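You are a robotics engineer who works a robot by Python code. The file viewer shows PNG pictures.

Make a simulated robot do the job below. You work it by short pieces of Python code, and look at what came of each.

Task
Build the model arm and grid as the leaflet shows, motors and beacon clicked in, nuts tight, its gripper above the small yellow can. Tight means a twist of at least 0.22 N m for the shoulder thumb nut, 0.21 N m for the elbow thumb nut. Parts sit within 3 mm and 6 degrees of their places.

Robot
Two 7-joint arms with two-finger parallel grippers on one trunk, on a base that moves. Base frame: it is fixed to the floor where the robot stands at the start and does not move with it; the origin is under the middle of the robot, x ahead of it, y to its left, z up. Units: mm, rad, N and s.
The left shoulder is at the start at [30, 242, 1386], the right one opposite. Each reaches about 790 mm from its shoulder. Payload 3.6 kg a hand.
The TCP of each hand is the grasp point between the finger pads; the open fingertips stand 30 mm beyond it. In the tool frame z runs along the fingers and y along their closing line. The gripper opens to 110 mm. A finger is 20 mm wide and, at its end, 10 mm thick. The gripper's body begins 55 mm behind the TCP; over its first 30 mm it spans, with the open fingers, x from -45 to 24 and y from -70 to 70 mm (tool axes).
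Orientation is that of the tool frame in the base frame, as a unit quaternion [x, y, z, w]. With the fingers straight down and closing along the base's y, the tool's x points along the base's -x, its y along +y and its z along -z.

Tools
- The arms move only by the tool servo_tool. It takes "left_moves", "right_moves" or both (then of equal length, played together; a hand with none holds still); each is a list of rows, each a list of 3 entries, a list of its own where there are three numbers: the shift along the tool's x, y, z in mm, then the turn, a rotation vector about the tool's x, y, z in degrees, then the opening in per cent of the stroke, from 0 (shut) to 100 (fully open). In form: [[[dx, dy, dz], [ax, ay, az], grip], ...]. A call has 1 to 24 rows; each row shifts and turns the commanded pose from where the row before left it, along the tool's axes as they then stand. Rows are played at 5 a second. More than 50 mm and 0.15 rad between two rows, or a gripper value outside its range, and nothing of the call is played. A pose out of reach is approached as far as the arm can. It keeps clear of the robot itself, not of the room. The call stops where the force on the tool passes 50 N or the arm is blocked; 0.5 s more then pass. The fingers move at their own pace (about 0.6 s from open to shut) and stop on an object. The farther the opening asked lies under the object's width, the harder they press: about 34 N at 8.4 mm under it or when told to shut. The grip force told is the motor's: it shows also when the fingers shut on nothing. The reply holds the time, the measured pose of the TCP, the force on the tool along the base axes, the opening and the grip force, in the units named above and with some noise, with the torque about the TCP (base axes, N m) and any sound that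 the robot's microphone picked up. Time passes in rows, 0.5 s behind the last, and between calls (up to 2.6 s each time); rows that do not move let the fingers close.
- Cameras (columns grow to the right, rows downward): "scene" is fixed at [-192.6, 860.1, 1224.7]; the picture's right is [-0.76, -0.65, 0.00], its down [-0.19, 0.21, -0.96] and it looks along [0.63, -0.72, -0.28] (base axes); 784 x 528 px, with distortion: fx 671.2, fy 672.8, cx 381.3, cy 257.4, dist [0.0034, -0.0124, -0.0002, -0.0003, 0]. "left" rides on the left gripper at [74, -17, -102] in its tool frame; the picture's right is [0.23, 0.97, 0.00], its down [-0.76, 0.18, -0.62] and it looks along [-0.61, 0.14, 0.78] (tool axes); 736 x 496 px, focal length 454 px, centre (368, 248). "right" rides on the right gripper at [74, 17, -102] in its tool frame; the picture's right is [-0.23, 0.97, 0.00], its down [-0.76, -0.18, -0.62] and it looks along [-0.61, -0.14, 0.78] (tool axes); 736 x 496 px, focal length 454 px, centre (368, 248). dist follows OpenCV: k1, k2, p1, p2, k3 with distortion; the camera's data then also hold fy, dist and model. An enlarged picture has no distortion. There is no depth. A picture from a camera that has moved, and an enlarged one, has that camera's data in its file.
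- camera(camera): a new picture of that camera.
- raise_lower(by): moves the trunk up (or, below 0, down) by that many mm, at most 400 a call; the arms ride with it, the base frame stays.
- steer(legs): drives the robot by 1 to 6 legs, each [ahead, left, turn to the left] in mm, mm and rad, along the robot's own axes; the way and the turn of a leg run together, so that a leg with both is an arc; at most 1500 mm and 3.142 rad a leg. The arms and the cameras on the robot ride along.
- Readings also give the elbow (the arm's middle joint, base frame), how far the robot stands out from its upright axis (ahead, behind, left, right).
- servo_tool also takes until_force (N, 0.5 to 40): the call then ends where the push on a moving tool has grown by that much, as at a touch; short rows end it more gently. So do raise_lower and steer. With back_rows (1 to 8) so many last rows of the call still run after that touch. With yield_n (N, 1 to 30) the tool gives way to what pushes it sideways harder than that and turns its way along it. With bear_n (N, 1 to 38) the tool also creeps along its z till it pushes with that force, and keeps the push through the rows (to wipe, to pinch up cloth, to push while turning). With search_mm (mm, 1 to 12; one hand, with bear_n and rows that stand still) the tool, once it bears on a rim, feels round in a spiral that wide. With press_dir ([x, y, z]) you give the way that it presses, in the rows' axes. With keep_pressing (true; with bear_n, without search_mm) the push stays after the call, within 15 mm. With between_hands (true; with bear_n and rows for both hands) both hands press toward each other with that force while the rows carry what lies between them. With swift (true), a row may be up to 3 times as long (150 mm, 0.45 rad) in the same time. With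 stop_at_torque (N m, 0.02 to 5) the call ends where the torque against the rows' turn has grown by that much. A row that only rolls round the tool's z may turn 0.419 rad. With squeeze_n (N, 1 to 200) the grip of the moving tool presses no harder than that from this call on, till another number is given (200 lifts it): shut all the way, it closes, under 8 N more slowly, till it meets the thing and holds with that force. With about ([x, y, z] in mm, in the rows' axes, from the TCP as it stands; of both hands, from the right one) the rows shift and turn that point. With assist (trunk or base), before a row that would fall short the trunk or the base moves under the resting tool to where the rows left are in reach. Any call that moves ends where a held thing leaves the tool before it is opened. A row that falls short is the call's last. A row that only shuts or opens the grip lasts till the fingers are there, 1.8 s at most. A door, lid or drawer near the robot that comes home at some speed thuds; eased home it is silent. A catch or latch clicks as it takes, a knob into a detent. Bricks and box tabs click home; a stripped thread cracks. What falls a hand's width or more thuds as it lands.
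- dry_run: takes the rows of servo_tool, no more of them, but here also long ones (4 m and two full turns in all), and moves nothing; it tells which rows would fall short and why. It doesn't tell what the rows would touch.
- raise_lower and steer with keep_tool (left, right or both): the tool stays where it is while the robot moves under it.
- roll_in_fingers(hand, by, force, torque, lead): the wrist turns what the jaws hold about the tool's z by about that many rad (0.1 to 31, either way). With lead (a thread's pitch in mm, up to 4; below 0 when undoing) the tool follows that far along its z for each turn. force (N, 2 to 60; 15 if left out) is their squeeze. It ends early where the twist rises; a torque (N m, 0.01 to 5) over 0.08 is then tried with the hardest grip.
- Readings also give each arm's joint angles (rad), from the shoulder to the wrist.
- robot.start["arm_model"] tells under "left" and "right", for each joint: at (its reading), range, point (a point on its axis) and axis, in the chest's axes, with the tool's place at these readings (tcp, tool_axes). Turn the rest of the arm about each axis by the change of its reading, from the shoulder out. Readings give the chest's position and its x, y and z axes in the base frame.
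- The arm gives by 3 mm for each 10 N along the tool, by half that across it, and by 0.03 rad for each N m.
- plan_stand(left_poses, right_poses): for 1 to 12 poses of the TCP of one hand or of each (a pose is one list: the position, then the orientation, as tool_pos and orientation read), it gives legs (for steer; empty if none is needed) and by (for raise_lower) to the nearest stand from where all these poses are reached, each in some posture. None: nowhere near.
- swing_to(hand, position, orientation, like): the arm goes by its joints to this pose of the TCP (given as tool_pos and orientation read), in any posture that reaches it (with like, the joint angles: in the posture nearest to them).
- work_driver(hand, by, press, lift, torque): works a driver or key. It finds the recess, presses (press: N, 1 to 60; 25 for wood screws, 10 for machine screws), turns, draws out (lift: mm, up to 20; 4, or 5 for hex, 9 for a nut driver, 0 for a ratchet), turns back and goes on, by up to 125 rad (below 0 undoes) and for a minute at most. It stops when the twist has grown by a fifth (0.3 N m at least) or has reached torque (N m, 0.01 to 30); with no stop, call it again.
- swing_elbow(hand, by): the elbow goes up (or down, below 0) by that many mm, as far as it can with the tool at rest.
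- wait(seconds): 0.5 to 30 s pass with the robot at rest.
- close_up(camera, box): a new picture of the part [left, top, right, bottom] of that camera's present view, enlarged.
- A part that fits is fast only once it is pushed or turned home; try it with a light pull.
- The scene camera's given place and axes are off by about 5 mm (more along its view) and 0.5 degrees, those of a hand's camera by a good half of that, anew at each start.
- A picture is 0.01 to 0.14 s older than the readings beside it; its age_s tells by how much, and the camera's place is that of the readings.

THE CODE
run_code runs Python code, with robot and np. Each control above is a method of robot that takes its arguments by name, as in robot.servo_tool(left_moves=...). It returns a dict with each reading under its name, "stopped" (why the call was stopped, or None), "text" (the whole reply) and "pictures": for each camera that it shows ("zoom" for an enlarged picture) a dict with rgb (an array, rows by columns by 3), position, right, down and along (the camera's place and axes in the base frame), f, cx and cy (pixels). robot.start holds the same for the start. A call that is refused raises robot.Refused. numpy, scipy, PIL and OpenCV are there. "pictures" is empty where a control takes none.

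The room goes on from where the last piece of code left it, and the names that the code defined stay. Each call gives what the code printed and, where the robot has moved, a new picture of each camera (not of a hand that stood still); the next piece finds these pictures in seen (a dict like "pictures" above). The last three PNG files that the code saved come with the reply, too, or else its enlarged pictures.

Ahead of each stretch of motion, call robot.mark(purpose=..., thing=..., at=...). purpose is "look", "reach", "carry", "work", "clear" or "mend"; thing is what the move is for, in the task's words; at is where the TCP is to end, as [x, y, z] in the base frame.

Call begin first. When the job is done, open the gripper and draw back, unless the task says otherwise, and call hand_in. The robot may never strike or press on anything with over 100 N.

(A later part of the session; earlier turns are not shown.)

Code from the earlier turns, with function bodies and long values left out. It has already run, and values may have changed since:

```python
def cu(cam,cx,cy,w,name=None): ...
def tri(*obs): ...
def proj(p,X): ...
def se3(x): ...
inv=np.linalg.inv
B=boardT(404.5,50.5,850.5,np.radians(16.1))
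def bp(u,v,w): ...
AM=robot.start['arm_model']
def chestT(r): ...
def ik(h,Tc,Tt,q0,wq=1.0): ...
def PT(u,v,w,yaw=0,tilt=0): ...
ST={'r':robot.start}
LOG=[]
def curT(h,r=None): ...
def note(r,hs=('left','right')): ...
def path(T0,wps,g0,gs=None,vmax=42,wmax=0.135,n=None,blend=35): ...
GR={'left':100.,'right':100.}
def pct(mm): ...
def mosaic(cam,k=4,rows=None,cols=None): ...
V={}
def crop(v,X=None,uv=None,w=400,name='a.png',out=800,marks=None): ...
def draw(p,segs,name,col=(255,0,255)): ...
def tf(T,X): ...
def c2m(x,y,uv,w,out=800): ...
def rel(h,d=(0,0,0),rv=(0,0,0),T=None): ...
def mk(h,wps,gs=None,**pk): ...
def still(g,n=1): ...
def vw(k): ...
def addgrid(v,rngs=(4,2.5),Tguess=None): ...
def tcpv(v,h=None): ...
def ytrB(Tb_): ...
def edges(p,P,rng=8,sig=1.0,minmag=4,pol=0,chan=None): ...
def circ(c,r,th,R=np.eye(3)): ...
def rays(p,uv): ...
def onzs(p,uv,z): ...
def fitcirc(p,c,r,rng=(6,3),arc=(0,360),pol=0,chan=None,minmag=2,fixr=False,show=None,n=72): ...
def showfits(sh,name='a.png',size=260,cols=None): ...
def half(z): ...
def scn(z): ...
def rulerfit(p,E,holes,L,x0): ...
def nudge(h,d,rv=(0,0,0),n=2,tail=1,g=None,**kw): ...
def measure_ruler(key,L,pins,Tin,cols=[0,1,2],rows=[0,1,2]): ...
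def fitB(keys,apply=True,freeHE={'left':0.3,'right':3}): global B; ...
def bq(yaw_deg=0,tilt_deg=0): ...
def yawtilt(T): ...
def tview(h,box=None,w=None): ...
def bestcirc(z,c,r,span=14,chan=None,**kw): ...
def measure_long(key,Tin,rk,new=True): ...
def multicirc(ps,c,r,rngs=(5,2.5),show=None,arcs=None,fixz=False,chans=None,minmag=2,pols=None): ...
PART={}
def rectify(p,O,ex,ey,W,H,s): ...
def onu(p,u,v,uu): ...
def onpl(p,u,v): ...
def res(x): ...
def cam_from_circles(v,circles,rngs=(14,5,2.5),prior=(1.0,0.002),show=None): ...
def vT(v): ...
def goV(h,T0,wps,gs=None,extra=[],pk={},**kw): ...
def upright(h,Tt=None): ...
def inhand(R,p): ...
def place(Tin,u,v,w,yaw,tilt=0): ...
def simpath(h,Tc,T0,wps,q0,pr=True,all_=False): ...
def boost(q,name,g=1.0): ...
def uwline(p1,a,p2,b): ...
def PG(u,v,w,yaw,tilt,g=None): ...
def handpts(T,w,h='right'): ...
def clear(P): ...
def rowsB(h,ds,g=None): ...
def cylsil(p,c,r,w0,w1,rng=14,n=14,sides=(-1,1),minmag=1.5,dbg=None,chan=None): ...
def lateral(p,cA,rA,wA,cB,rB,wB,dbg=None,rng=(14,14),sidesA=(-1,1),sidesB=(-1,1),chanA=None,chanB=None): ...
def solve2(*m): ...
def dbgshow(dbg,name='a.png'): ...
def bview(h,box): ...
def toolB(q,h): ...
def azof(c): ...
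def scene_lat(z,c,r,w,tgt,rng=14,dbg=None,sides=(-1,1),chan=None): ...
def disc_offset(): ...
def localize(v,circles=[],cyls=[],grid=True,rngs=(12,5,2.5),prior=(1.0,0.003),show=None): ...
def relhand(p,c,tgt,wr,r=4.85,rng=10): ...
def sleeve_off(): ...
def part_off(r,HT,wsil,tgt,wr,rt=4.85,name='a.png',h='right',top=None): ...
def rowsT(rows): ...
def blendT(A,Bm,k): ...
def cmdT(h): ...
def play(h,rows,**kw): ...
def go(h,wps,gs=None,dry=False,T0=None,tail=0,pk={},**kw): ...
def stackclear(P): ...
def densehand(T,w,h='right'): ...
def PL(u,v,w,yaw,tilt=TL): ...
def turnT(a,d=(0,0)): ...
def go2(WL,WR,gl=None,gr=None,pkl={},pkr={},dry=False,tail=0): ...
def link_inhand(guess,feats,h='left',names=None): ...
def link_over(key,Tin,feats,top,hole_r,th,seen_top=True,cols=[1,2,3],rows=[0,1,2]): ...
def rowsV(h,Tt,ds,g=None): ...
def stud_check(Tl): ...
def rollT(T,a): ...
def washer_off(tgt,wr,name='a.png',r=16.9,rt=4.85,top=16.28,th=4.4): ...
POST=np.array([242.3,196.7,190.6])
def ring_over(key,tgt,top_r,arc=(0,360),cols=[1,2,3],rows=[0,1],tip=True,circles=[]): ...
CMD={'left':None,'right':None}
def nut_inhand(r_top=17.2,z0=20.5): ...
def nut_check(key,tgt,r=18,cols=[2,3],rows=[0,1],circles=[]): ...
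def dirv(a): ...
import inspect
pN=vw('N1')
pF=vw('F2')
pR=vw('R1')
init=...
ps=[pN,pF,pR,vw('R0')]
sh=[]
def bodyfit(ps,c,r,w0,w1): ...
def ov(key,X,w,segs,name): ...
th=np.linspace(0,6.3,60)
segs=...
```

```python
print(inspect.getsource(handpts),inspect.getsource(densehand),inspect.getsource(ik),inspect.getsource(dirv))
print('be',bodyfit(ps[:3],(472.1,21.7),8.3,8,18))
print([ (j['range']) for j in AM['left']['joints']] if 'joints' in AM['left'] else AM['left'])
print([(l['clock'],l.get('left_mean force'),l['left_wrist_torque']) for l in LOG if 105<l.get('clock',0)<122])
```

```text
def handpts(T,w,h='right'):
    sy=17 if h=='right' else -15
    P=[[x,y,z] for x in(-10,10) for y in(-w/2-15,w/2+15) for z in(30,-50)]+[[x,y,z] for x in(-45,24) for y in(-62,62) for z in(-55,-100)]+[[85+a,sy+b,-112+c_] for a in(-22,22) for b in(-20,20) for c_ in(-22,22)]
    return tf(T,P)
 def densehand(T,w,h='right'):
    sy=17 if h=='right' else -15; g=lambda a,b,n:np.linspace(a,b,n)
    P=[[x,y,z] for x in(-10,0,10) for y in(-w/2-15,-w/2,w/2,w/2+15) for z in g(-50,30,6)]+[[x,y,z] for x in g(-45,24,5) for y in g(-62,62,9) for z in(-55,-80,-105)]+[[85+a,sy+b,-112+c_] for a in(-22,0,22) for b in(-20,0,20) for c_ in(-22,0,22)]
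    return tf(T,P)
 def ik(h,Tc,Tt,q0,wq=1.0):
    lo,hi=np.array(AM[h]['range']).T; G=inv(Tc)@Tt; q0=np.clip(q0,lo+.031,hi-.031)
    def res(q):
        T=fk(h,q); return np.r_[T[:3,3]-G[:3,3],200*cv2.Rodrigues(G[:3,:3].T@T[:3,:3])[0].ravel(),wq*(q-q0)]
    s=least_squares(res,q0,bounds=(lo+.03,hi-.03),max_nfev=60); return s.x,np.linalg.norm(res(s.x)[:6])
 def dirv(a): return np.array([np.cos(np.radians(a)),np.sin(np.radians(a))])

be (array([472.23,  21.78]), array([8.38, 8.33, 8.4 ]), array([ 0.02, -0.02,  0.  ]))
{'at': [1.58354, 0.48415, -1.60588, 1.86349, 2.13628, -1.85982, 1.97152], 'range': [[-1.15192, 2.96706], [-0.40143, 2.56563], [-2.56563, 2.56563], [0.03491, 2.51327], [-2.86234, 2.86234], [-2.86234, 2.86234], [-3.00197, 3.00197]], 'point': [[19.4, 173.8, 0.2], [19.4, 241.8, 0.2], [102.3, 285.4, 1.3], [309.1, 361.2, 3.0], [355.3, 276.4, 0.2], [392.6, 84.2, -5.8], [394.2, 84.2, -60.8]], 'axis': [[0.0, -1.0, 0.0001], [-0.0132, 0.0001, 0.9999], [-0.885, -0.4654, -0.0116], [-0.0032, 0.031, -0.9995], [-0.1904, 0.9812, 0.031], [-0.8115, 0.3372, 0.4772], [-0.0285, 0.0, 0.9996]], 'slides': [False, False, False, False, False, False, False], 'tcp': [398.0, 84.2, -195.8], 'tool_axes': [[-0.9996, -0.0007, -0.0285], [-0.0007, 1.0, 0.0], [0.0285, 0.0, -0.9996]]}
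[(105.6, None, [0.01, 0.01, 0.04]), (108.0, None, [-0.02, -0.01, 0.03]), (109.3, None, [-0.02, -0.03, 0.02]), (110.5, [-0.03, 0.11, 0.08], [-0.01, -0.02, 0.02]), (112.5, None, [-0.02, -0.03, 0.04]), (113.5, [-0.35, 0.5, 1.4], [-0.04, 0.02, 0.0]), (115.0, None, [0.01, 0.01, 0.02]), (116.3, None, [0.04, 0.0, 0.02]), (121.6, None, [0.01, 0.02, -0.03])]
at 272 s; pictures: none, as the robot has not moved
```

```python
PART.update(m1=np.array([382.1,-38.2,35.5]),m2=np.array([432.1,-38.2,35.5]),m3=np.array([482.15,-38.2,35.5]),cw=np.array([382.1,21.7,28.]),be=np.array([472.2,21.8,31.]),grip=np.array([432.1,81.8,82.]))
STUD=np.array([92.8,185.4,213.5]); TH1=np.degrees(np.arctan2(STUD[1]-POST[1],STUD[0]-POST[0]))%360; print(TH1,POST)
Tc=chestT(ST['r']); qR=ST['r']['right_joint angles']; qL=ST['r']['left_joint angles']
for yw in (70,45,20,0,-30):
    print('yaw',yw); W=[PT(242,197,250,72),PT(330,60,215,(72+yw)/2),PT(382,-38,90,yw),PT(382,-38,40,yw)]
    q_=simpath('right',Tc,curT('right'),W,qR)
    q_=simpath('right',Tc,W[-1],[PT(382,-38,100,yw),PT(300,60,225,yw),PT(180.5,192,235,yw),PT(180.5,192,204,yw)],q_)
print('left')
W=[curT('left')@se3(np.r_[0,0,-70,0,0,0]),PL(-130,110,215,-88,0),PL(-345,121,70,-90,-25),PL(-345,121,12,-90,-25)]
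q_=simpath('left',Tc,curT('left'),W,qL,all_=True)
for d in (45,):
    g=STUD[:2]+d*dirv(252.5)
    W2=[PL(-345,121,90,-90,-25),PL(-150,100,230,-140,-25),PL(*g,240,-197.5,-25),PL(*g,184,-197.5,-25)]
    q2=simpath('left',Tc,W[-1],W2,q_,all_=True)
    for tl in (-25,-35,-45):
        g2=STUD[:2]+140*dirv(252.5); simpath('left',Tc,W2[-1],[PL(*g2,184,-197.5,tl)],q2)
```

```text
184.32249861318604 [242.3 196.7 190.6]
yaw 70
right end q [ 0.66  1.81 -1.63  2.23  1.15 -0.78 -0.21] max err 0.0 elbow [ 486. -168.  467.] max elbow u 486 max|q7| 0.32 max q4 2.4
right end q [-0.79  2.38  0.5   2.04  2.14 -1.06  0.06] max err 0.0 elbow [360.  43. 565.] max elbow u 484 max|q7| 0.29 max q4 2.46
yaw 45
right end q [ 0.69  1.81 -1.65  2.23  1.15 -0.78  0.23] max err 0.0 elbow [ 486. -170.  466.] max elbow u 486 max|q7| 0.35 max q4 2.4
right end q [ 1.01  0.97 -0.91  2.04  2.15 -2.3   1.07] max err 0.0 elbow [403.  18. 329.] max elbow u 484 max|q7| 1.13 max q4 2.46
yaw 20
right end q [ 0.66  1.81 -1.63  2.23  1.15 -0.78  0.67] max err 0.0 elbow [ 486. -169.  466.] max elbow u 486 max|q7| 0.67 max q4 2.4
right end q [ 1.02  0.97 -0.92  2.04  2.15 -2.29  1.5 ] max err 0.0 elbow [403.  19. 331.] max elbow u 484 max|q7| 1.55 max q4 2.46
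yaw 0
right end q [ 0.59  1.8  -1.57  2.23  1.14 -0.76  1.03] max err 0.0 elbow [ 485. -165.  469.] max elbow u 486 max|q7| 1.03 max q4 2.41
right end q [-0.83  2.34  0.57  2.04  2.11 -1.13  1.32] max err 0.0 elbow [370.  42. 553.] max elbow u 483 max|q7| 1.32 max q4 2.46
yaw -30
right end q [ 0.6   1.8  -1.58  2.23  1.14 -0.76  1.55] max err 0.0 elbow [ 485. -165.  469.] max elbow u 486 max|q7| 1.55 max q4 2.41
right end q [ 0.97  0.95 -0.86  2.04  2.17 -2.35  2.4 ] max err 0.0 elbow [400.  18. 323.] max elbow u 483 max|q7| 2.43 max q4 2.46
left
[ 89. 182. 195.] [ 1.47 -0.12 -1.57  1.35  1.81 -1.33  0.26] 0.0 [-268.   93.  377.]
[ 69. 179. 227.] [ 1.5  -0.06 -1.5   1.45  1.86 -1.43  0.32] 0.0 [-288.   97.  389.]
[ 39. 170. 240.] [ 1.56  0.02 -1.52  1.56  1.93 -1.48  0.38] 0.0 [-311.   99.  405.]
[  1. 157. 239.] [ 1.6   0.1  -1.56  1.68  1.98 -1.54  0.44] 0.0 [-337.   98.  418.]
[-37. 143. 237.] [ 1.64  0.18 -1.59  1.78  2.04 -1.6   0.48] 0.0 [-361.   95.  430.]
[-75. 129. 236.] [ 1.68  0.25 -1.63  1.89  2.09 -1.67  0.52] 0.0 [-385.   90.  441.]
[-113.  117.  232.] [ 1.71  0.33 -1.67  1.98  2.13 -1.73  0.56] 0.0 [-406.   83.  449.]
[-149.  112.  219.] [ 1.7   0.39 -1.71  2.04  2.13 -1.79  0.57] 0.0 [-426.   76.  446.]
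[-182.  113.  197.] [ 1.66  0.45 -1.75  2.06  2.09 -1.84  0.56] 0.0 [-443.   69.  433.]
[-215.  115.  173.] [ 1.63  0.51 -1.8   2.06  2.03 -1.88  0.53] 0.0 [-459.   61.  421.]
[-248.  116.  150.] [ 1.59  0.56 -1.84  2.06  1.97 -1.92  0.51] 0.0 [-473.   51.  408.]
[-281.  118.  127.] [ 1.54  0.61 -1.88  2.04  1.9  -1.95  0.47] 0.0 [-486.   41.  395.]
[-313.  120.  103.] [ 1.48  0.66 -1.9   2.01  1.82 -1.98  0.43] 0.0 [-498.   30.  380.]
[-333.  121.   73.] [ 1.41  0.67 -1.92  1.95  1.73 -1.97  0.39] 0.0 [-501.   23.  361.]
[-337.  121.   42.] [ 1.34  0.65 -1.93  1.88  1.64 -1.91  0.35] 0.0 [-496.   21.  343.]
[-337.  121.   29.] [ 1.32  0.64 -1.94  1.85  1.6  -1.87  0.33] 0.0 [-492.   21.  337.]
left end q [ 1.32  0.64 -1.94  1.85  1.6  -1.87  0.33] max err 0.0 elbow [-492.   21.  337.] max elbow u -268 max|q7| 0.57 max q4 2.06
[-337.  121.   48.] [ 1.37  0.65 -1.95  1.89  1.65 -1.9   0.35] 0.0 [-496.   23.  350.]
[-335.  121.   87.] [ 1.44  0.68 -1.91  1.98  1.77 -2.    0.4 ] 0.0 [-504.   22.  370.]
[-320.  119.  118.] [ 1.5   0.67 -1.89  2.05  1.85 -2.08  0.43] 0.0 [-500.   29.  385.]
[-292.  115.  139.] [ 1.51  0.61 -1.84  2.11  1.92 -2.18  0.45] 0.0 [-487.   40.  387.]
[-263.  111.  160.] [ 1.51  0.55 -1.78  2.16  2.   -2.28  0.47] 0.0 [-470.   51.  388.]
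[-235.  107.  181.] [ 1.53  0.47 -1.74  2.19  2.07 -2.35  0.47] 0.0 [-449.   64.  395.]
[-206.  103.  203.] [ 1.57  0.4  -1.71  2.21  2.14 -2.39  0.45] 0.0 [-426.   75.  405.]
[-177.   99.  224.] [ 1.6   0.31 -1.66  2.21  2.19 -2.42  0.41] 0.0 [-403.   85.  417.]
[-148.   96.  241.] [ 1.63  0.24 -1.62  2.19  2.23 -2.44  0.34] 0.0 [-379.   92.  425.]
[-119.   99.  248.] [ 1.61  0.16 -1.59  2.15  2.21 -2.46  0.24] 0.0 [-357.   96.  422.]
[-90. 104. 249.] [ 1.57  0.1  -1.55  2.09  2.16 -2.47  0.11] 0.0 [-337.   98.  410.]
[-61. 110. 250.] [ 1.53  0.04 -1.51  2.03  2.09 -2.48 -0.04] 0.0 [-317.   98.  397.]
[-32. 115. 252.] [ 1.47 -0.03 -1.46  1.96  2.02 -2.5  -0.19] 0.0 [-297.   96.  379.]
[ -3. 120. 253.] [ 1.42 -0.09 -1.43  1.89  1.93 -2.48 -0.39] 0.0 [-277.   92.  366.]
[ 26. 126. 254.] [ 1.36 -0.16 -1.38  1.81  1.83 -2.44 -0.6 ] 0.0 [-257.   86.  352.]
[ 55. 131. 255.] [ 1.36 -0.21 -1.38  1.72  1.72 -2.31 -0.84] 0.0 [-240.   83.  353.]
[ 73. 134. 241.] [ 1.36 -0.24 -1.41  1.66  1.62 -2.17 -1.01] 0.0 [-232.   80.  352.]
[ 77. 135. 215.] [ 1.3  -0.24 -1.45  1.64  1.53 -2.1  -1.08] 0.0 [-231.   75.  335.]
[ 77. 135. 201.] [ 1.27 -0.23 -1.47  1.63  1.48 -2.08 -1.1 ] 0.0 [-232.   72.  326.]
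left end q [ 1.27 -0.23 -1.47  1.63  1.48 -2.08 -1.1 ] max err 0.0 elbow [-232.   72.  326.] max elbow u -231 max|q7| 1.1 max q4 2.21
left end q [ 1.31 -0.2  -1.59  1.97  1.66 -2.26 -0.66] max err 0.0 elbow [-241.   77.  333.] max elbow u -235 max|q7| 1.02 max q4 1.97
left end q [ 1.17 -0.2  -1.61  2.04  1.5  -2.47 -0.57] max err 0.0 elbow [-240.   60.  293.] max elbow u -237 max|q7| 1.01 max q4 2.04
left end q [ 0.98 -0.18 -1.64  2.09  1.24 -2.62 -0.6 ] max err 0.0 elbow [-243.   30.  245.] max elbow u -236 max|q7| 1.03 max q4 2.09
at 272 s; pictures: none, as the robot has not moved
```

```python
YM=20; FG=np.array([-393.7+45,121.3])
WR=[PT(242,197,258,70),PT(335,75,222,45),PT(382.1,-38.2,125,YM),PT(382.1,-38.2,82,YM)]
WL=[curT('left')@se3(np.r_[0,0,-70,0,0,0]),PL(-130,110,215,-88,0),PL(FG[0]+8,FG[1],75,-90,-25),PL(*FG,45,-90,-25)]
Ts,_=path(curT('left'),WL,0); print(np.min([clear(tf(inv(B),densehand(T,58,'left'))) for T in Ts],0))
r=go2(WL,WR,[pct(58)]*4,[pct(46),pct(44),pct(40),pct(40)],dry=True)
```

```text
[ 48.89 135.65 126.62 104.24]
15 rows every row is in reach
at 272 s; pictures: scene
```

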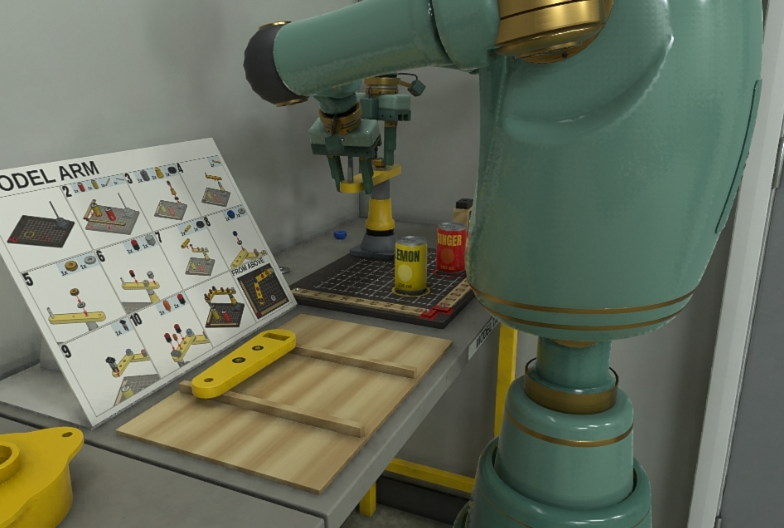

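```python
robot.mark(purpose='clear',thing='shoulder thumb nut',at=WR[0][:3,3].tolist())
r=robot.servo_tool(left_moves=still(pct(58),1),right_moves=still(pct(46),1)); GR['left']=pct(58); GR['right']=pct(46); note(r); CMD['right']=None
robot.mark(purpose='reach',thing='motor',at=WR[-1][:3,3].tolist())
r=go2(WL,WR,[pct(58)]*4,[pct(46),pct(44),pct(40),pct(40)],tail=1)
```

```text
t 272.4 stopped: None
 left uvw [ 97.04 183.08 176.83] ytr [-85.06  24.8    0.02] F [0.0, -0.6, 0.9] M [0.0, -0.01, 0.01] w 57.6 gf 0.1 
    elbow [-258.   89.  366.] q [1.431, -0.152, -1.585, 1.3, 1.778, -1.299, 0.23]
 right uvw [241.32 197.04 209.05] ytr [71.01  1.34 -0.13] F [0.6, 0.4, -1.0] M [0.01, -0.04, 0.03] w 46.4 gf 0.1 
    elbow [442. -14. 384.] q [1.199, 1.203, -1.147, 2.002, 2.087, -1.979, 0.264]
   left_mean force : [-0.17, 0.33, 0.0]
   right_mean force : [0.07, -0.52, -0.06]
   left joints allow a turn about the tool's z of : [3.142, -3.316]
   right joints allow a turn about the tool's z of : [2.793, -3.665]
t 275.8 stopped: None
 left uvw [-342.77  122.28   60.56] ytr [-89.66 -25.18   0.06] F [0.0, 0.3, -0.5] M [0.01, 0.0, -0.01] w 57.6 gf 0.1 
    elbow [-492.   40.  386.] q [1.538, 0.618, -2.119, 1.927, 1.689, -1.773, 0.351]
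 right uvw [382.69 -36.57  81.31] ytr [20.19  0.28  0.06] F [-0.3, 0.9, -0.6] M [0.01, -0.03, 0.01] w 40.9 gf 0.2 
    elbow [ 479. -223.  470.] q [1.091, 1.953, -1.871, 2.316, 1.36, -0.988, 0.511]
   left joints allow a turn about the tool's z of : [3.316, -2.618]
   right joints allow a turn about the tool's z of : [2.443, -3.491]
at 276 s; pictures: scene, right, left
```

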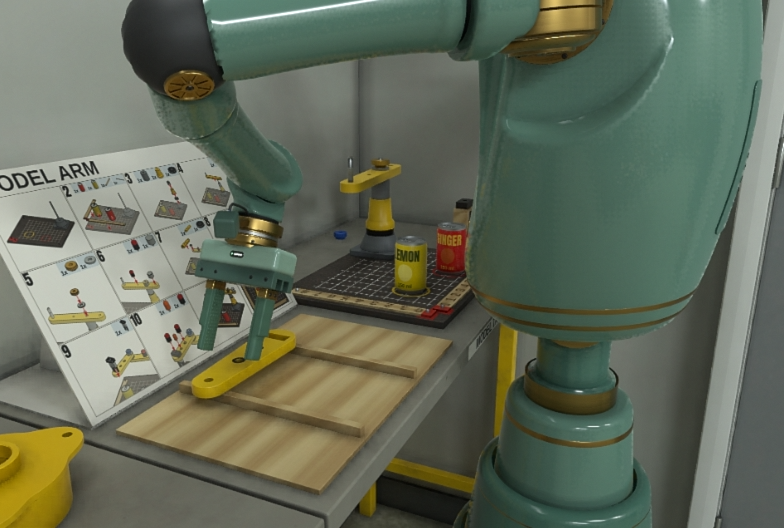

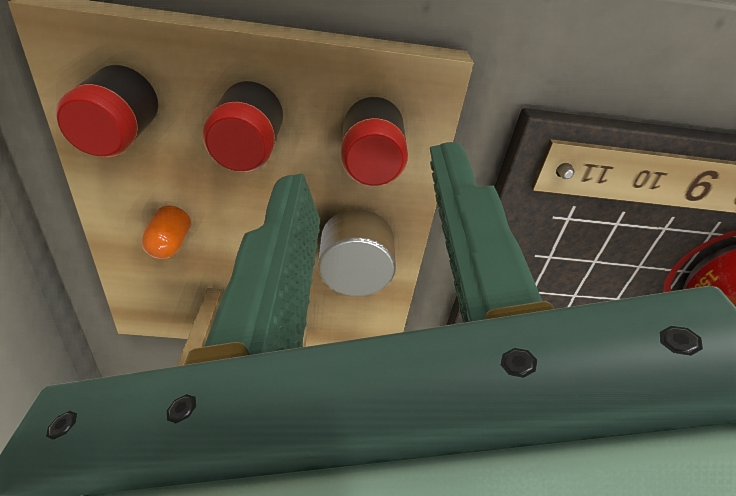

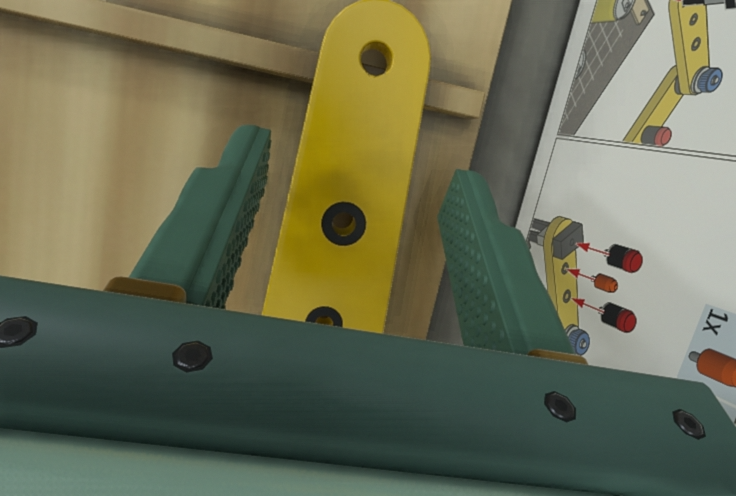

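```python
V['M1']=mosaic('right',rows=[0,1,2]); sh=[]
Tt=localize(V['M1'],[((382.09,21.65,27.8),17.23,(0,360))],show=sh); q=vw('M1')
for k in ('m1','m2','m3'):
    c=PART[k]; y=20
    print(k,'seam',fitcirc(q,[c[0],c[1],26],12.3,(14,5),arc=(y+200,y+340),fixr=True,show=sh)[0],'foot',fitcirc(q,[c[0],c[1],4],12.3,(14,5),arc=(y+200,y+340),fixr=True,show=sh)[0])
print('top',multicirc([q,pN,pR],(382.1,-38.2,35.5),9.7,minmag=0.3))
q2=crop(V['M1'],X=np.array([410,-20,20.]),w=1400,name=None,out=1000); draw(q2,[circ(s_[1],s_[2],th) for s_ in sh],'a.png',col=(0,255,255))
zs=scn(cu('scene',370,175,100,'b.png'))
```

```text
grid pts 47 fix [-1.99 -0.34 -1.04 -0.03  0.04  0.06] med 0.07 tcp [383.28 -37.73  81.16] [20.19  0.15  0.09]
m1 seam [382.26 -38.51  26.  ] foot [382.15 -38.15   4.  ]
m2 seam [432.24 -38.52  26.  ] foot [432.42 -38.24   4.  ]
m3 seam [482.22 -38.51  26.  ] foot [482.47 -38.26   4.  ]
top (array([382.13, -38.14,  35.41]), np.float64(10.11), np.float64(0.39))
at 276 s; pictures: a.png, b.png
```

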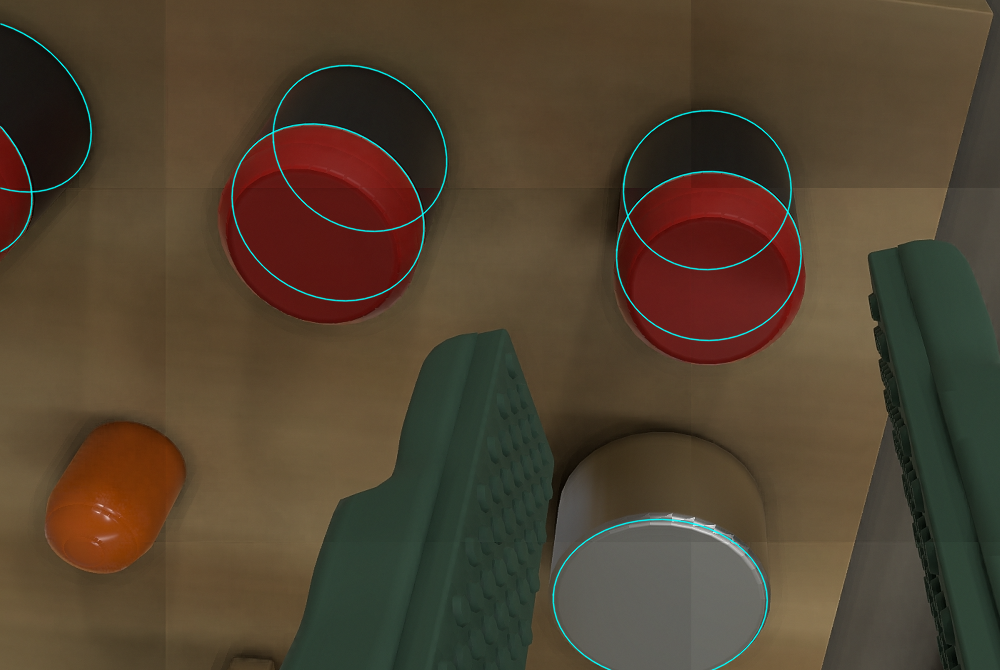

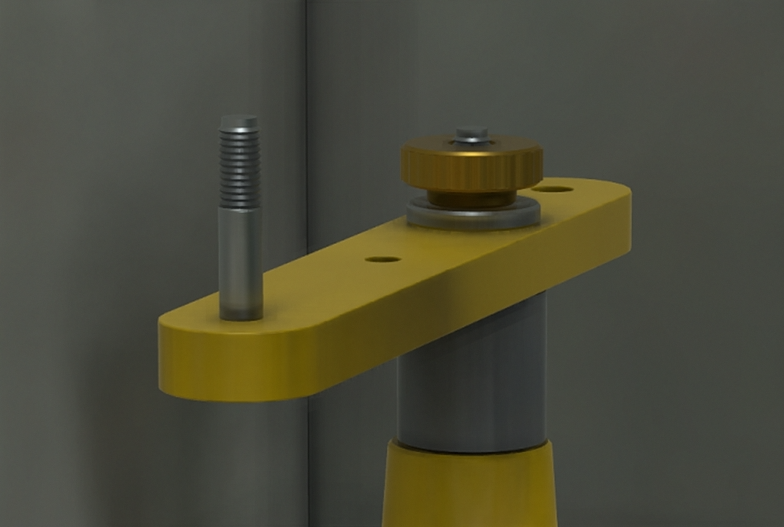

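```python
def glide(h,d,n=4,g=None,tail=1,**kw):
    w=np.minimum(1,np.minimum((np.arange(n)+.9)/1.9,(n-np.arange(n)-.25)/2.2)); w=w/w.sum(); g=GR[h] if g is None else g
    return play(h,rowsB(h,[np.array(d,float)*x for x in w],g)+still(g,tail),**kw)
robot.mark(purpose='reach',thing='motor',at=bp(382.1,-38.2,40.5).tolist() if hasattr(bp(0,0,0),'tolist') else list(bp(382.1,-38.2,40.5)))
r=glide('right',(-1.15,-0.45,-40.6),n=4,g=pct(36))
V['M2']=mosaic('right',rows=[0,1,2]); Tt=localize(V['M2'],[((432.13,-38.17,35.4),10.1,(0,360)),((382.13,-38.17,35.4),10.1,(0,360))])
```

```text
t 276.9 stopped: None
 right uvw [381.45 -39.75  40.31] ytr [20.19  0.25 -0.41] F [0.3, -1.5, 0.9] M [0.01, -0.01, 0.03] w 35.5 gf 0.0 
    elbow [ 486. -194.  451.] q [1.073, 1.838, -1.981, 2.238, 1.182, -0.88, 0.613]
   right joints allow a turn about the tool's z of : [2.443, -3.665]
    vs commanded [ 1.39  0.22  0.92  0.42 -0.18 -0.14]
grid pts 10 fix [-0.56  0.35 -0.88  0.01  0.02 -0.06] med 0.21 tcp [380.93 -39.75  40.7 ] [20.23  0.2  -0.52]
at 277 s; pictures: scene, right, 783_zoom.png, 784_zoom.png, 785_zoom.png
```

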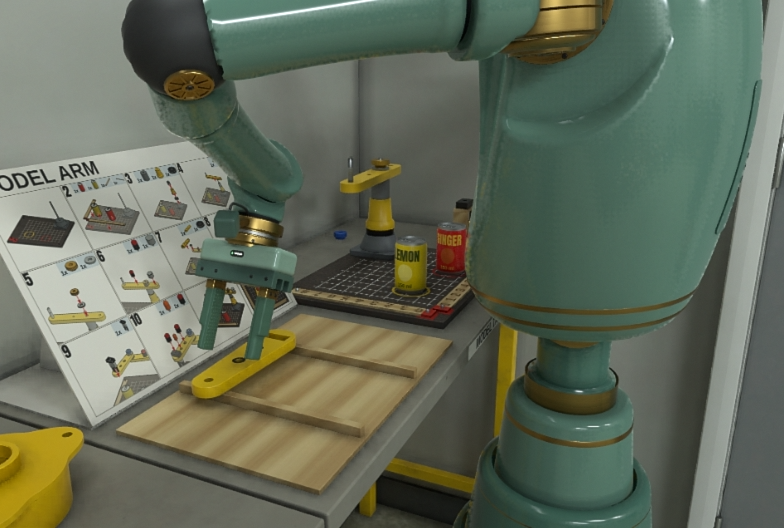

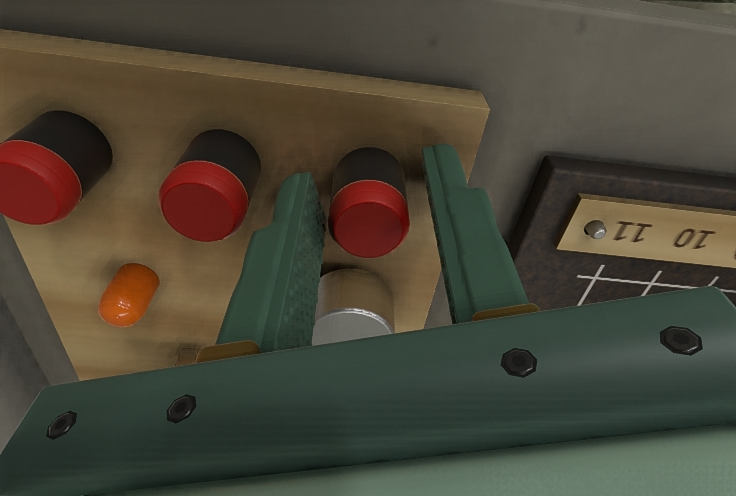

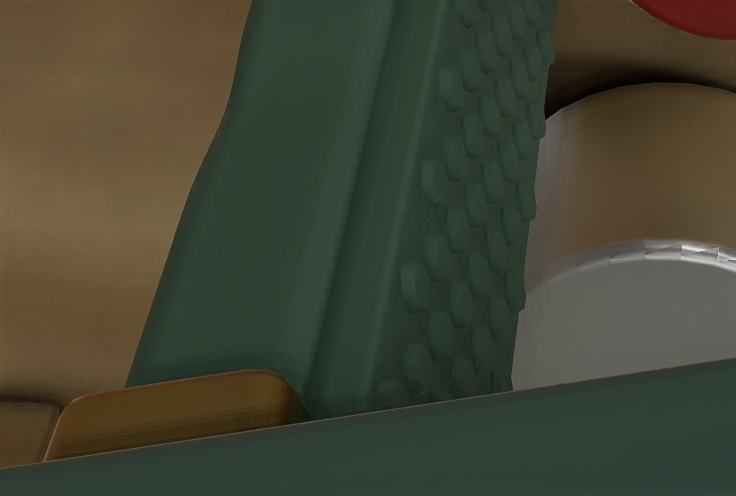

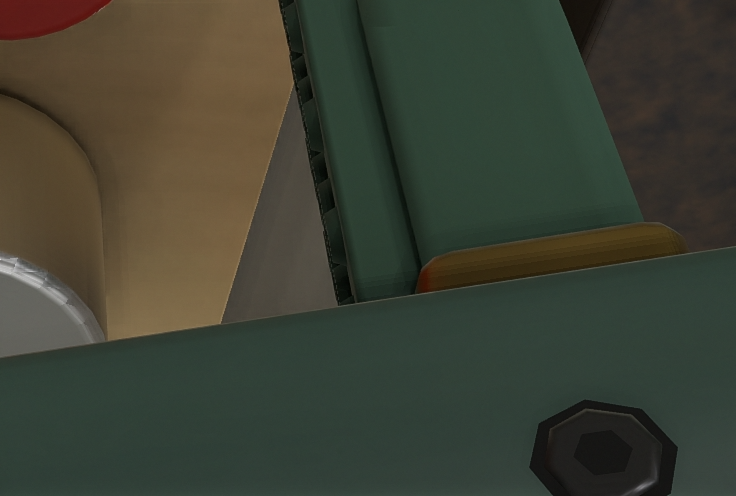

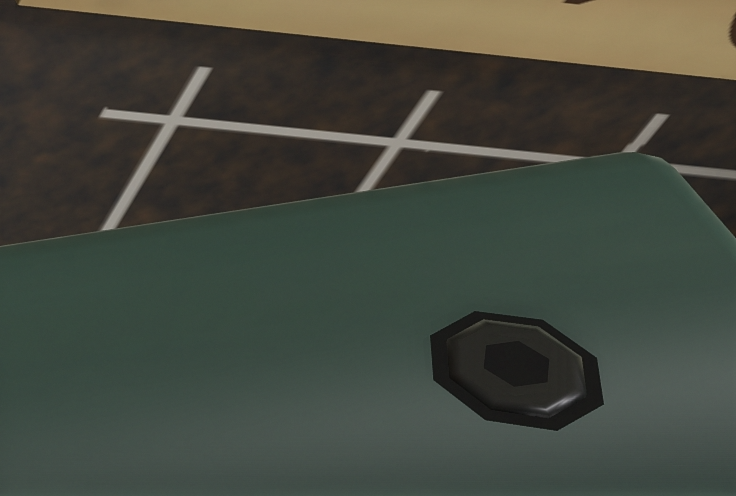

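```python
r=play('right',rowsB('right',[(1.0,1.3,0)],pct(30))+still(pct(15),2))
robot.mark(purpose='carry',thing='motor',at=list(bp(180.5,192,232)))
r=play('right',rowsB('right',[(0,0,3),(0,0,6),(0,0,9),(0,0,12)]),until_force=20)
q=tview('right',(368,190,260)); f=fitcirc(q,(0,0,5.2),10.1,(14,5,3),minmag=0.5); print(f)
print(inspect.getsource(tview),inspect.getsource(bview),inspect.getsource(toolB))
draw(q,[circ(f[0],f[1],th),circ(f[0]+[0,0,31.4],12.3,th)],'a.png',col=(0,255,255))
```

```text
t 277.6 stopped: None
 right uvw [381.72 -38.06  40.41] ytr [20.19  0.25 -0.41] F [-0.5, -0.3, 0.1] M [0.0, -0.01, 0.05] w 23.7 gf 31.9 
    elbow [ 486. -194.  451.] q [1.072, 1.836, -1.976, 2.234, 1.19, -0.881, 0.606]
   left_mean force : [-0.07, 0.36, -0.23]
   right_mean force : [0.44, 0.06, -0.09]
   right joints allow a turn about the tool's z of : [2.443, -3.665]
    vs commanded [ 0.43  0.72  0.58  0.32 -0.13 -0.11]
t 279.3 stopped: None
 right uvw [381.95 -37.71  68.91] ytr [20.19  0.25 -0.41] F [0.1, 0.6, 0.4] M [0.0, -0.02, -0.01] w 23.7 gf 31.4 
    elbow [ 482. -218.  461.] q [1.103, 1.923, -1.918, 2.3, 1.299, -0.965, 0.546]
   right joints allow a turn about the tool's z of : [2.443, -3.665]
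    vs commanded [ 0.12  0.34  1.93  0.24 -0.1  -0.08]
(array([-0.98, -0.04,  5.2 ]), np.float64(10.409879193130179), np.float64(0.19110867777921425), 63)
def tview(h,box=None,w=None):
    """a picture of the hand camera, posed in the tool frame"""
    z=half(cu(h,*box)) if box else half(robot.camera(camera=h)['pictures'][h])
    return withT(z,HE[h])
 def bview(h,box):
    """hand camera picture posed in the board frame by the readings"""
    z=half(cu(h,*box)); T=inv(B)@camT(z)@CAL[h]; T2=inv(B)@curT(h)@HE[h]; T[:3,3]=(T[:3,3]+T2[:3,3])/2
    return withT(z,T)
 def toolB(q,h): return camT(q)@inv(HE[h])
at 279 s; pictures: scene, right, a.png
```

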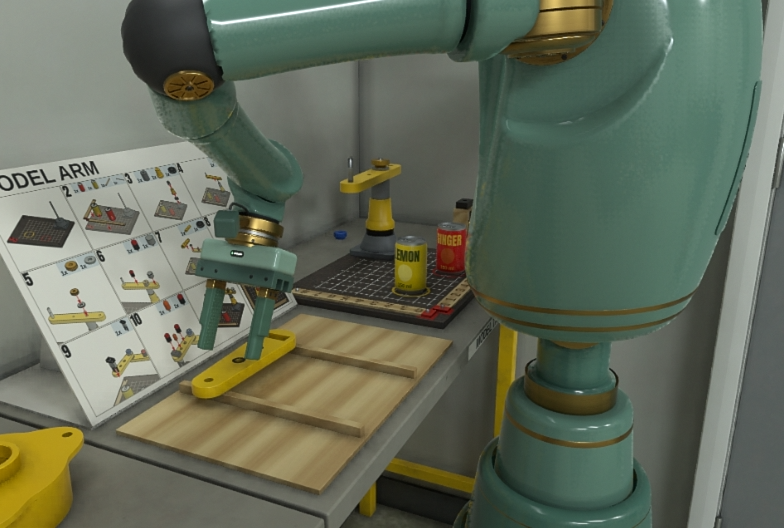

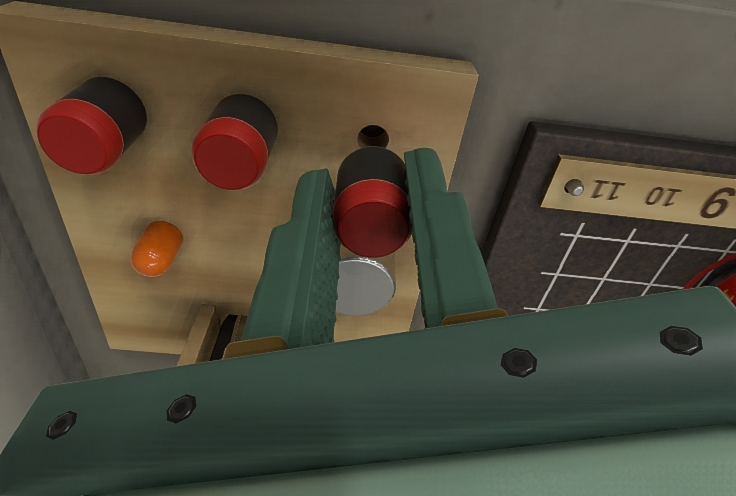

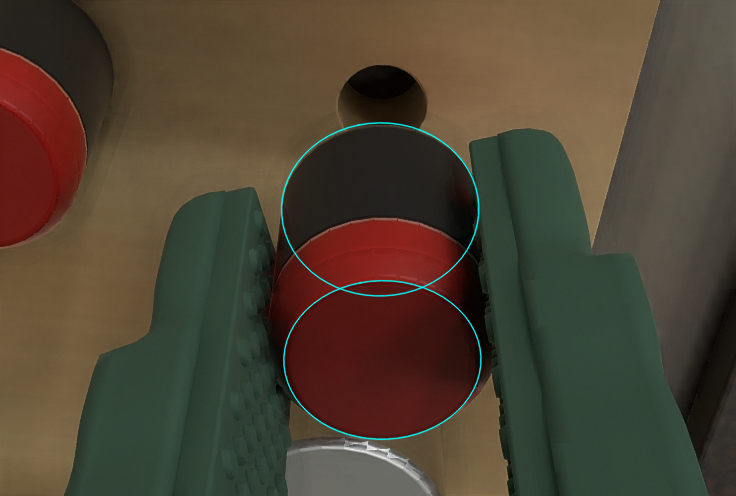

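```python
HU={'mot':np.r_[POST[:2]+62*dirv(TH1),168.],'cw':np.r_[POST[:2]-60*dirv(TH1),168.]}; print(HU)
def peg_inhand(zt,H,r,rt,h='right'):
    """top circle and foot arc of a held cylinder, in the tool"""
    q=tview(h,(368,190,260)); f=fitcirc(q,(0,0,zt),rt,(14,5,3),minmag=0.5,fixr=True)
    g=fitcirc(q,f[0]+[0,0,H],r,(8,3),arc=(-55,55),fixr=True)
    draw(q,[circ(f[0],f[1],th),circ(g[0],r,th)],'a.png',col=(0,255,255)); print('top',f[0],f[2:],'foot',g[0],g[2:]); return f[0],g[0]
top_,foot_=peg_inhand(5.0,31.4,12.3,10.3)
Tin=inhand(np.eye(3),foot_)
W=[PT(382,-38,135,YM),PT(290,70,238,YM),place(Tin,*HU['mot'][:2],203,YM),place(Tin,*HU['mot'][:2],198,YM)]
r=go('right',W,tail=1)
```

```text
{'mot': array([180.48, 192.03, 168.  ]), 'cw': array([302.13, 201.22, 168.  ])}
top [-0.77 -0.09  5.  ] (np.float64(0.5430950070717531), 64) foot [-1.27  0.07 36.4 ] (np.float64(0.5122239363702256), 72)
t 282.1 stopped: None
 right uvw [182.95 191.75 234.18] ytr [19.61 -0.34  0.02] F [0.2, -0.1, -0.2] M [-0.02, -0.01, -0.01] w 23.7 gf 31.7 
    elbow [414.  21. 379.] q [1.283, 1.049, -1.162, 2.047, 2.211, -2.161, 1.45]
   right joints allow a turn about the tool's z of : [1.745, -4.887]
    vs commanded [-0.16 -2.15  0.22 -0.02  0.34  0.39]
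at 282 s; pictures: scene, right, a.png
```

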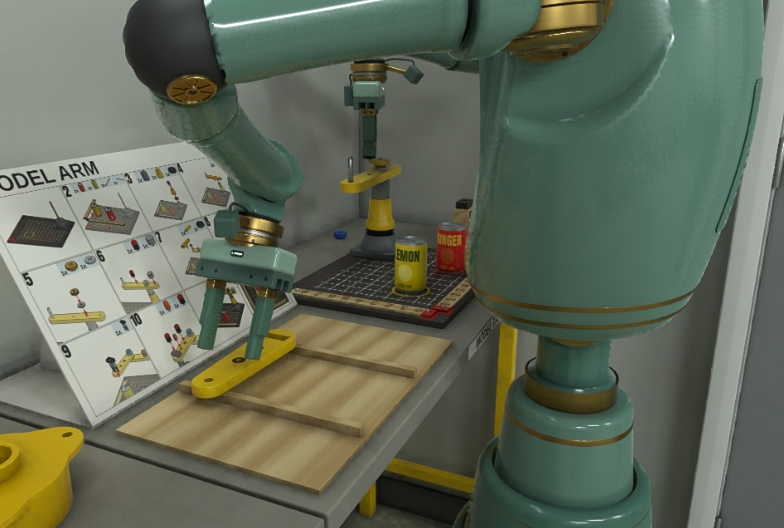

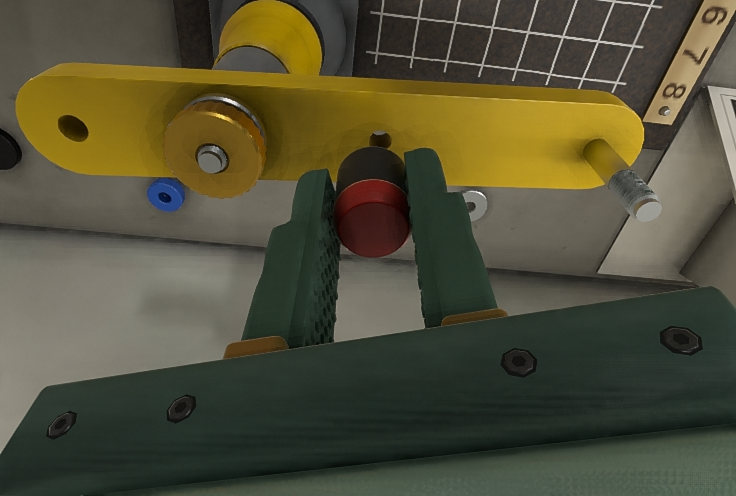

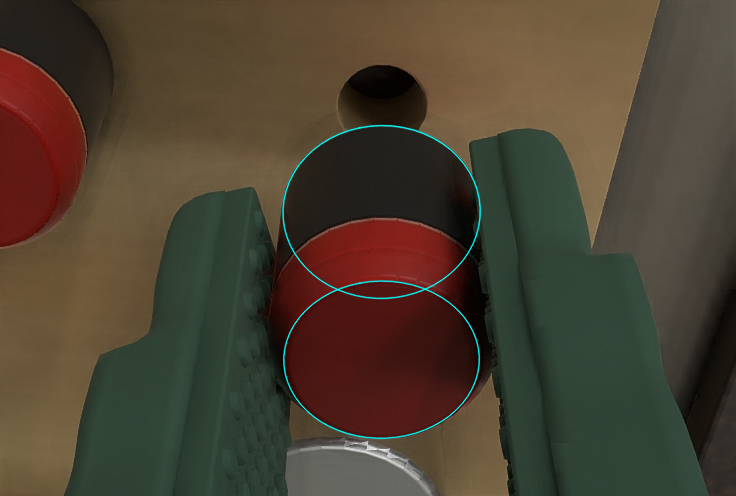

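```python
V['M3']=mosaic('right',rows=[0,1]); Tt=localize(V['M3']); q=vw('M3'); sh=[]
print('mot',fitcirc(q,HU['mot'],4.4,(14,5,3),arc=(200,380),show=sh))
print('cw hole',multicirc([q,pN,vw('N2')],HU['cw'],5.5,(12,5,3),show=sh))
print('stud top',bestcirc(q,STUD,3.97,span=25,show=sh,fixr=True,minmag=5)); print('post top',bestcirc(q,POST,3.97,span=15,show=sh,fixr=True,minmag=5))
c=(Tt@Tin)[:3,3]; print('foot',c)
uv=proj(vw('S0'),c-[0,0,12])/4; z=scn(cu('scene',uv[0],uv[1],66))
draw(z,[circ(c,12.3,th),circ(c-[0,0,12],4,th),circ(HU['mot'],4.4,th),circ(HU['cw'],5.5,th),circ(STUD,3.97,th)],'b.png',col=(0,255,255))
q2=crop(V['M3'],X=HU['mot'],w=500,name=None,out=800); draw(q2,[circ(s_[1],s_[2],th) for s_ in sh]+[circ(c,12.3,th)],'a.png',col=(0,255,255))
```

```text
grid pts 81 fix [-0.62 -0.18 -0.23  0.08  0.04 -0.  ] med 0.04 tcp [183.83 191.38 234.45] [19.74 -0.37 -0.03]
mot (array([180.41, 191.48, 168.  ]), np.float64(4.120489933574968), np.float64(0.22191635287467182), 72)
cw hole (array([302.2 , 200.96, 168.22]), np.float64(5.6), np.float64(1.0))
stud top (array([ 92.65, 185.25, 213.5 ]), 3.97, np.float64(0.2823367920942916), 72)
post top (array([242.35, 197.33, 190.6 ]), 3.97, np.float64(0.20565210920532478), 69)
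foot [183.43 192.33 198.05]
at 282 s; pictures: b.png, a.png
```

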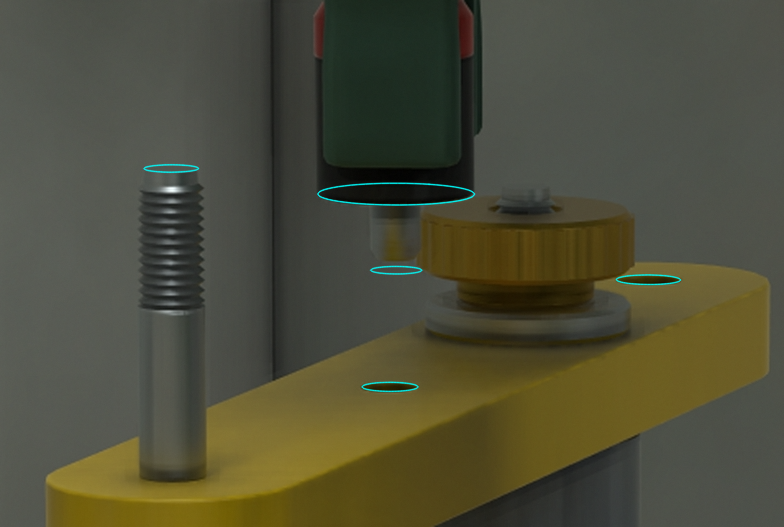

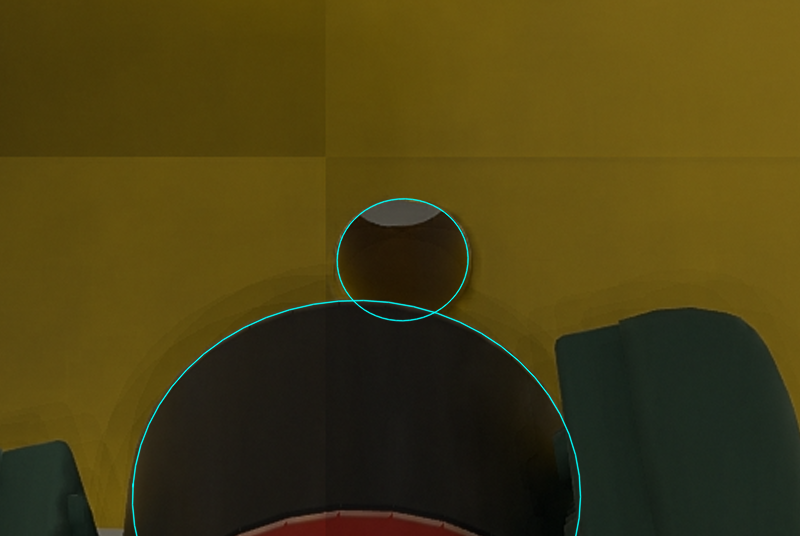

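```python
HU['mot']=np.array([180.4,191.75,168.]); HU['cw']=np.array([302.2,201.05,168.]); STUD=np.array([92.7,185.3,213.5])
def peg_over(key,tgt,rp=3.9,Lp=10.5,rb=12.3,rows=[0,1],cols=[1,2,3],circles=[],scene=True):
    V[key]=mosaic('right',rows=rows,cols=cols); Tt=localize(V[key],circles); c=(Tt@Tin)[:3,3]; print('foot',c,'offset by grid',c-tgt)
    if scene:
        uv=proj(vw('S0'),c-[0,0,8])/4; z=scn(cu('scene',uv[0],uv[1],66))
        try: m=scene_lat(z,c,rp,(c[2]-Lp+2.5,c[2]-2.5),tgt,rng=8); print('   predicted',m[0]@(c-tgt)[:2])
        except Exception as e: print(e)
        draw(z,[circ(c,rb,th),circ(c-[0,0,Lp],rp,th),circ(tgt,rp+.4,th)],'b.png',col=(0,255,255))
    return Tt,c
r=glide('right',(-3.0,-0.55,-16.3),n=3)
Tt,c=peg_over('M4',HU['mot'])
```

```text
t 283.0 stopped: None
 right uvw [177.98 191.5  217.78] ytr [19.83 -0.3   0.13] F [-0.3, -0.7, -0.8] M [-0.02, 0.01, 0.01] w 23.7 gf 31.8 
    elbow [411.  23. 371.] q [1.241, 1.035, -1.164, 2.047, 2.152, -2.126, 1.436]
   right joints allow a turn about the tool's z of : [1.745, -4.887]
    vs commanded [-1.02  0.14  0.26 -0.13  0.22  0.07]
grid pts 87 fix [ 0.22  0.63 -0.07 -0.04  0.03  0.  ] med 0.03 tcp [179.37 190.97 218.41] [19.76 -0.38  0.03]
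foot [178.94 191.9  182.  ] offset by grid [-1.46  0.15 14.  ]
   scene radius 3.95 offset 0.78
   predicted 0.7665871036634727
at 283 s; pictures: scene, right, b.png
```

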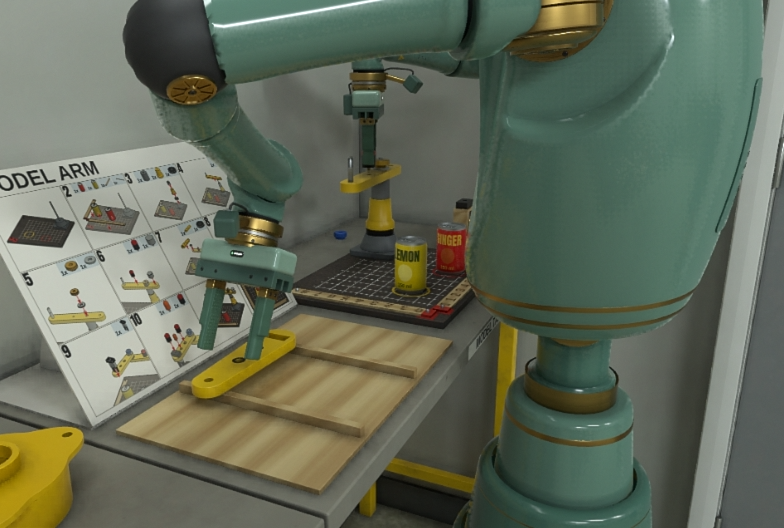

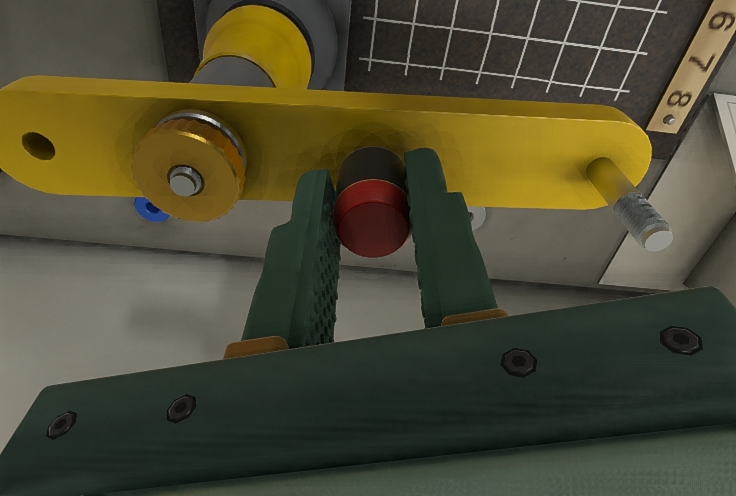

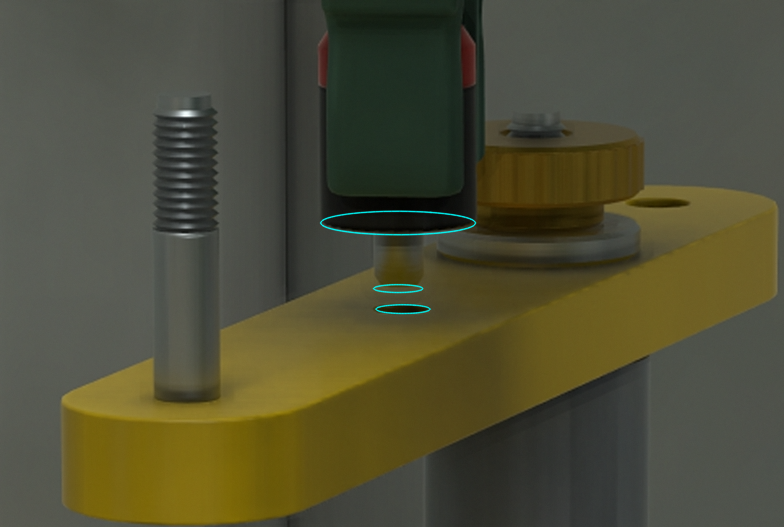

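```python
robot.mark(purpose='work',thing='motor (click into upper arm)',at=list(bp(180.8,190.8,204)))
r=play('right',rowsB('right',[(1.1,-0.1,-1.0),(0,0,-2),(0,0,-2),(0,0,-2),(0,0,-2),(0,0,-2),(0,0,-1.5),(0,0,-1.5),(0,0,-1)]),until_force=6)
Tt,c=peg_over('M5',HU['mot'])
```

```text
t 285.0 stopped: None
 right uvw [180.   189.89 203.28] ytr [19.83 -0.01 -0.08] F [-0.9, 0.7, 3.7] M [0.02, -0.06, 0.0] w 23.7 gf 31.4 
    elbow [413.  22. 363.] q [1.199, 1.038, -1.159, 2.046, 2.094, -2.089, 1.405]
   right joints allow a turn about the tool's z of : [1.745, -4.712]
   heard : snap
    vs commanded [ 1.02 -0.23 -0.3   0.12 -0.13  0.06]
grid pts 92 fix [-0.7  -0.26 -1.15  0.13  0.1   0.1 ] med 0.05 tcp [180.69 190.92 204.79] [19.76 -0.19 -0.12]
foot [180.3  191.99 168.38] offset by grid [-0.1   0.24  0.38]
   scene radius nan offset nan
   predicted 0.2640321759859261
at 285 s; pictures: scene, right, b.png
```

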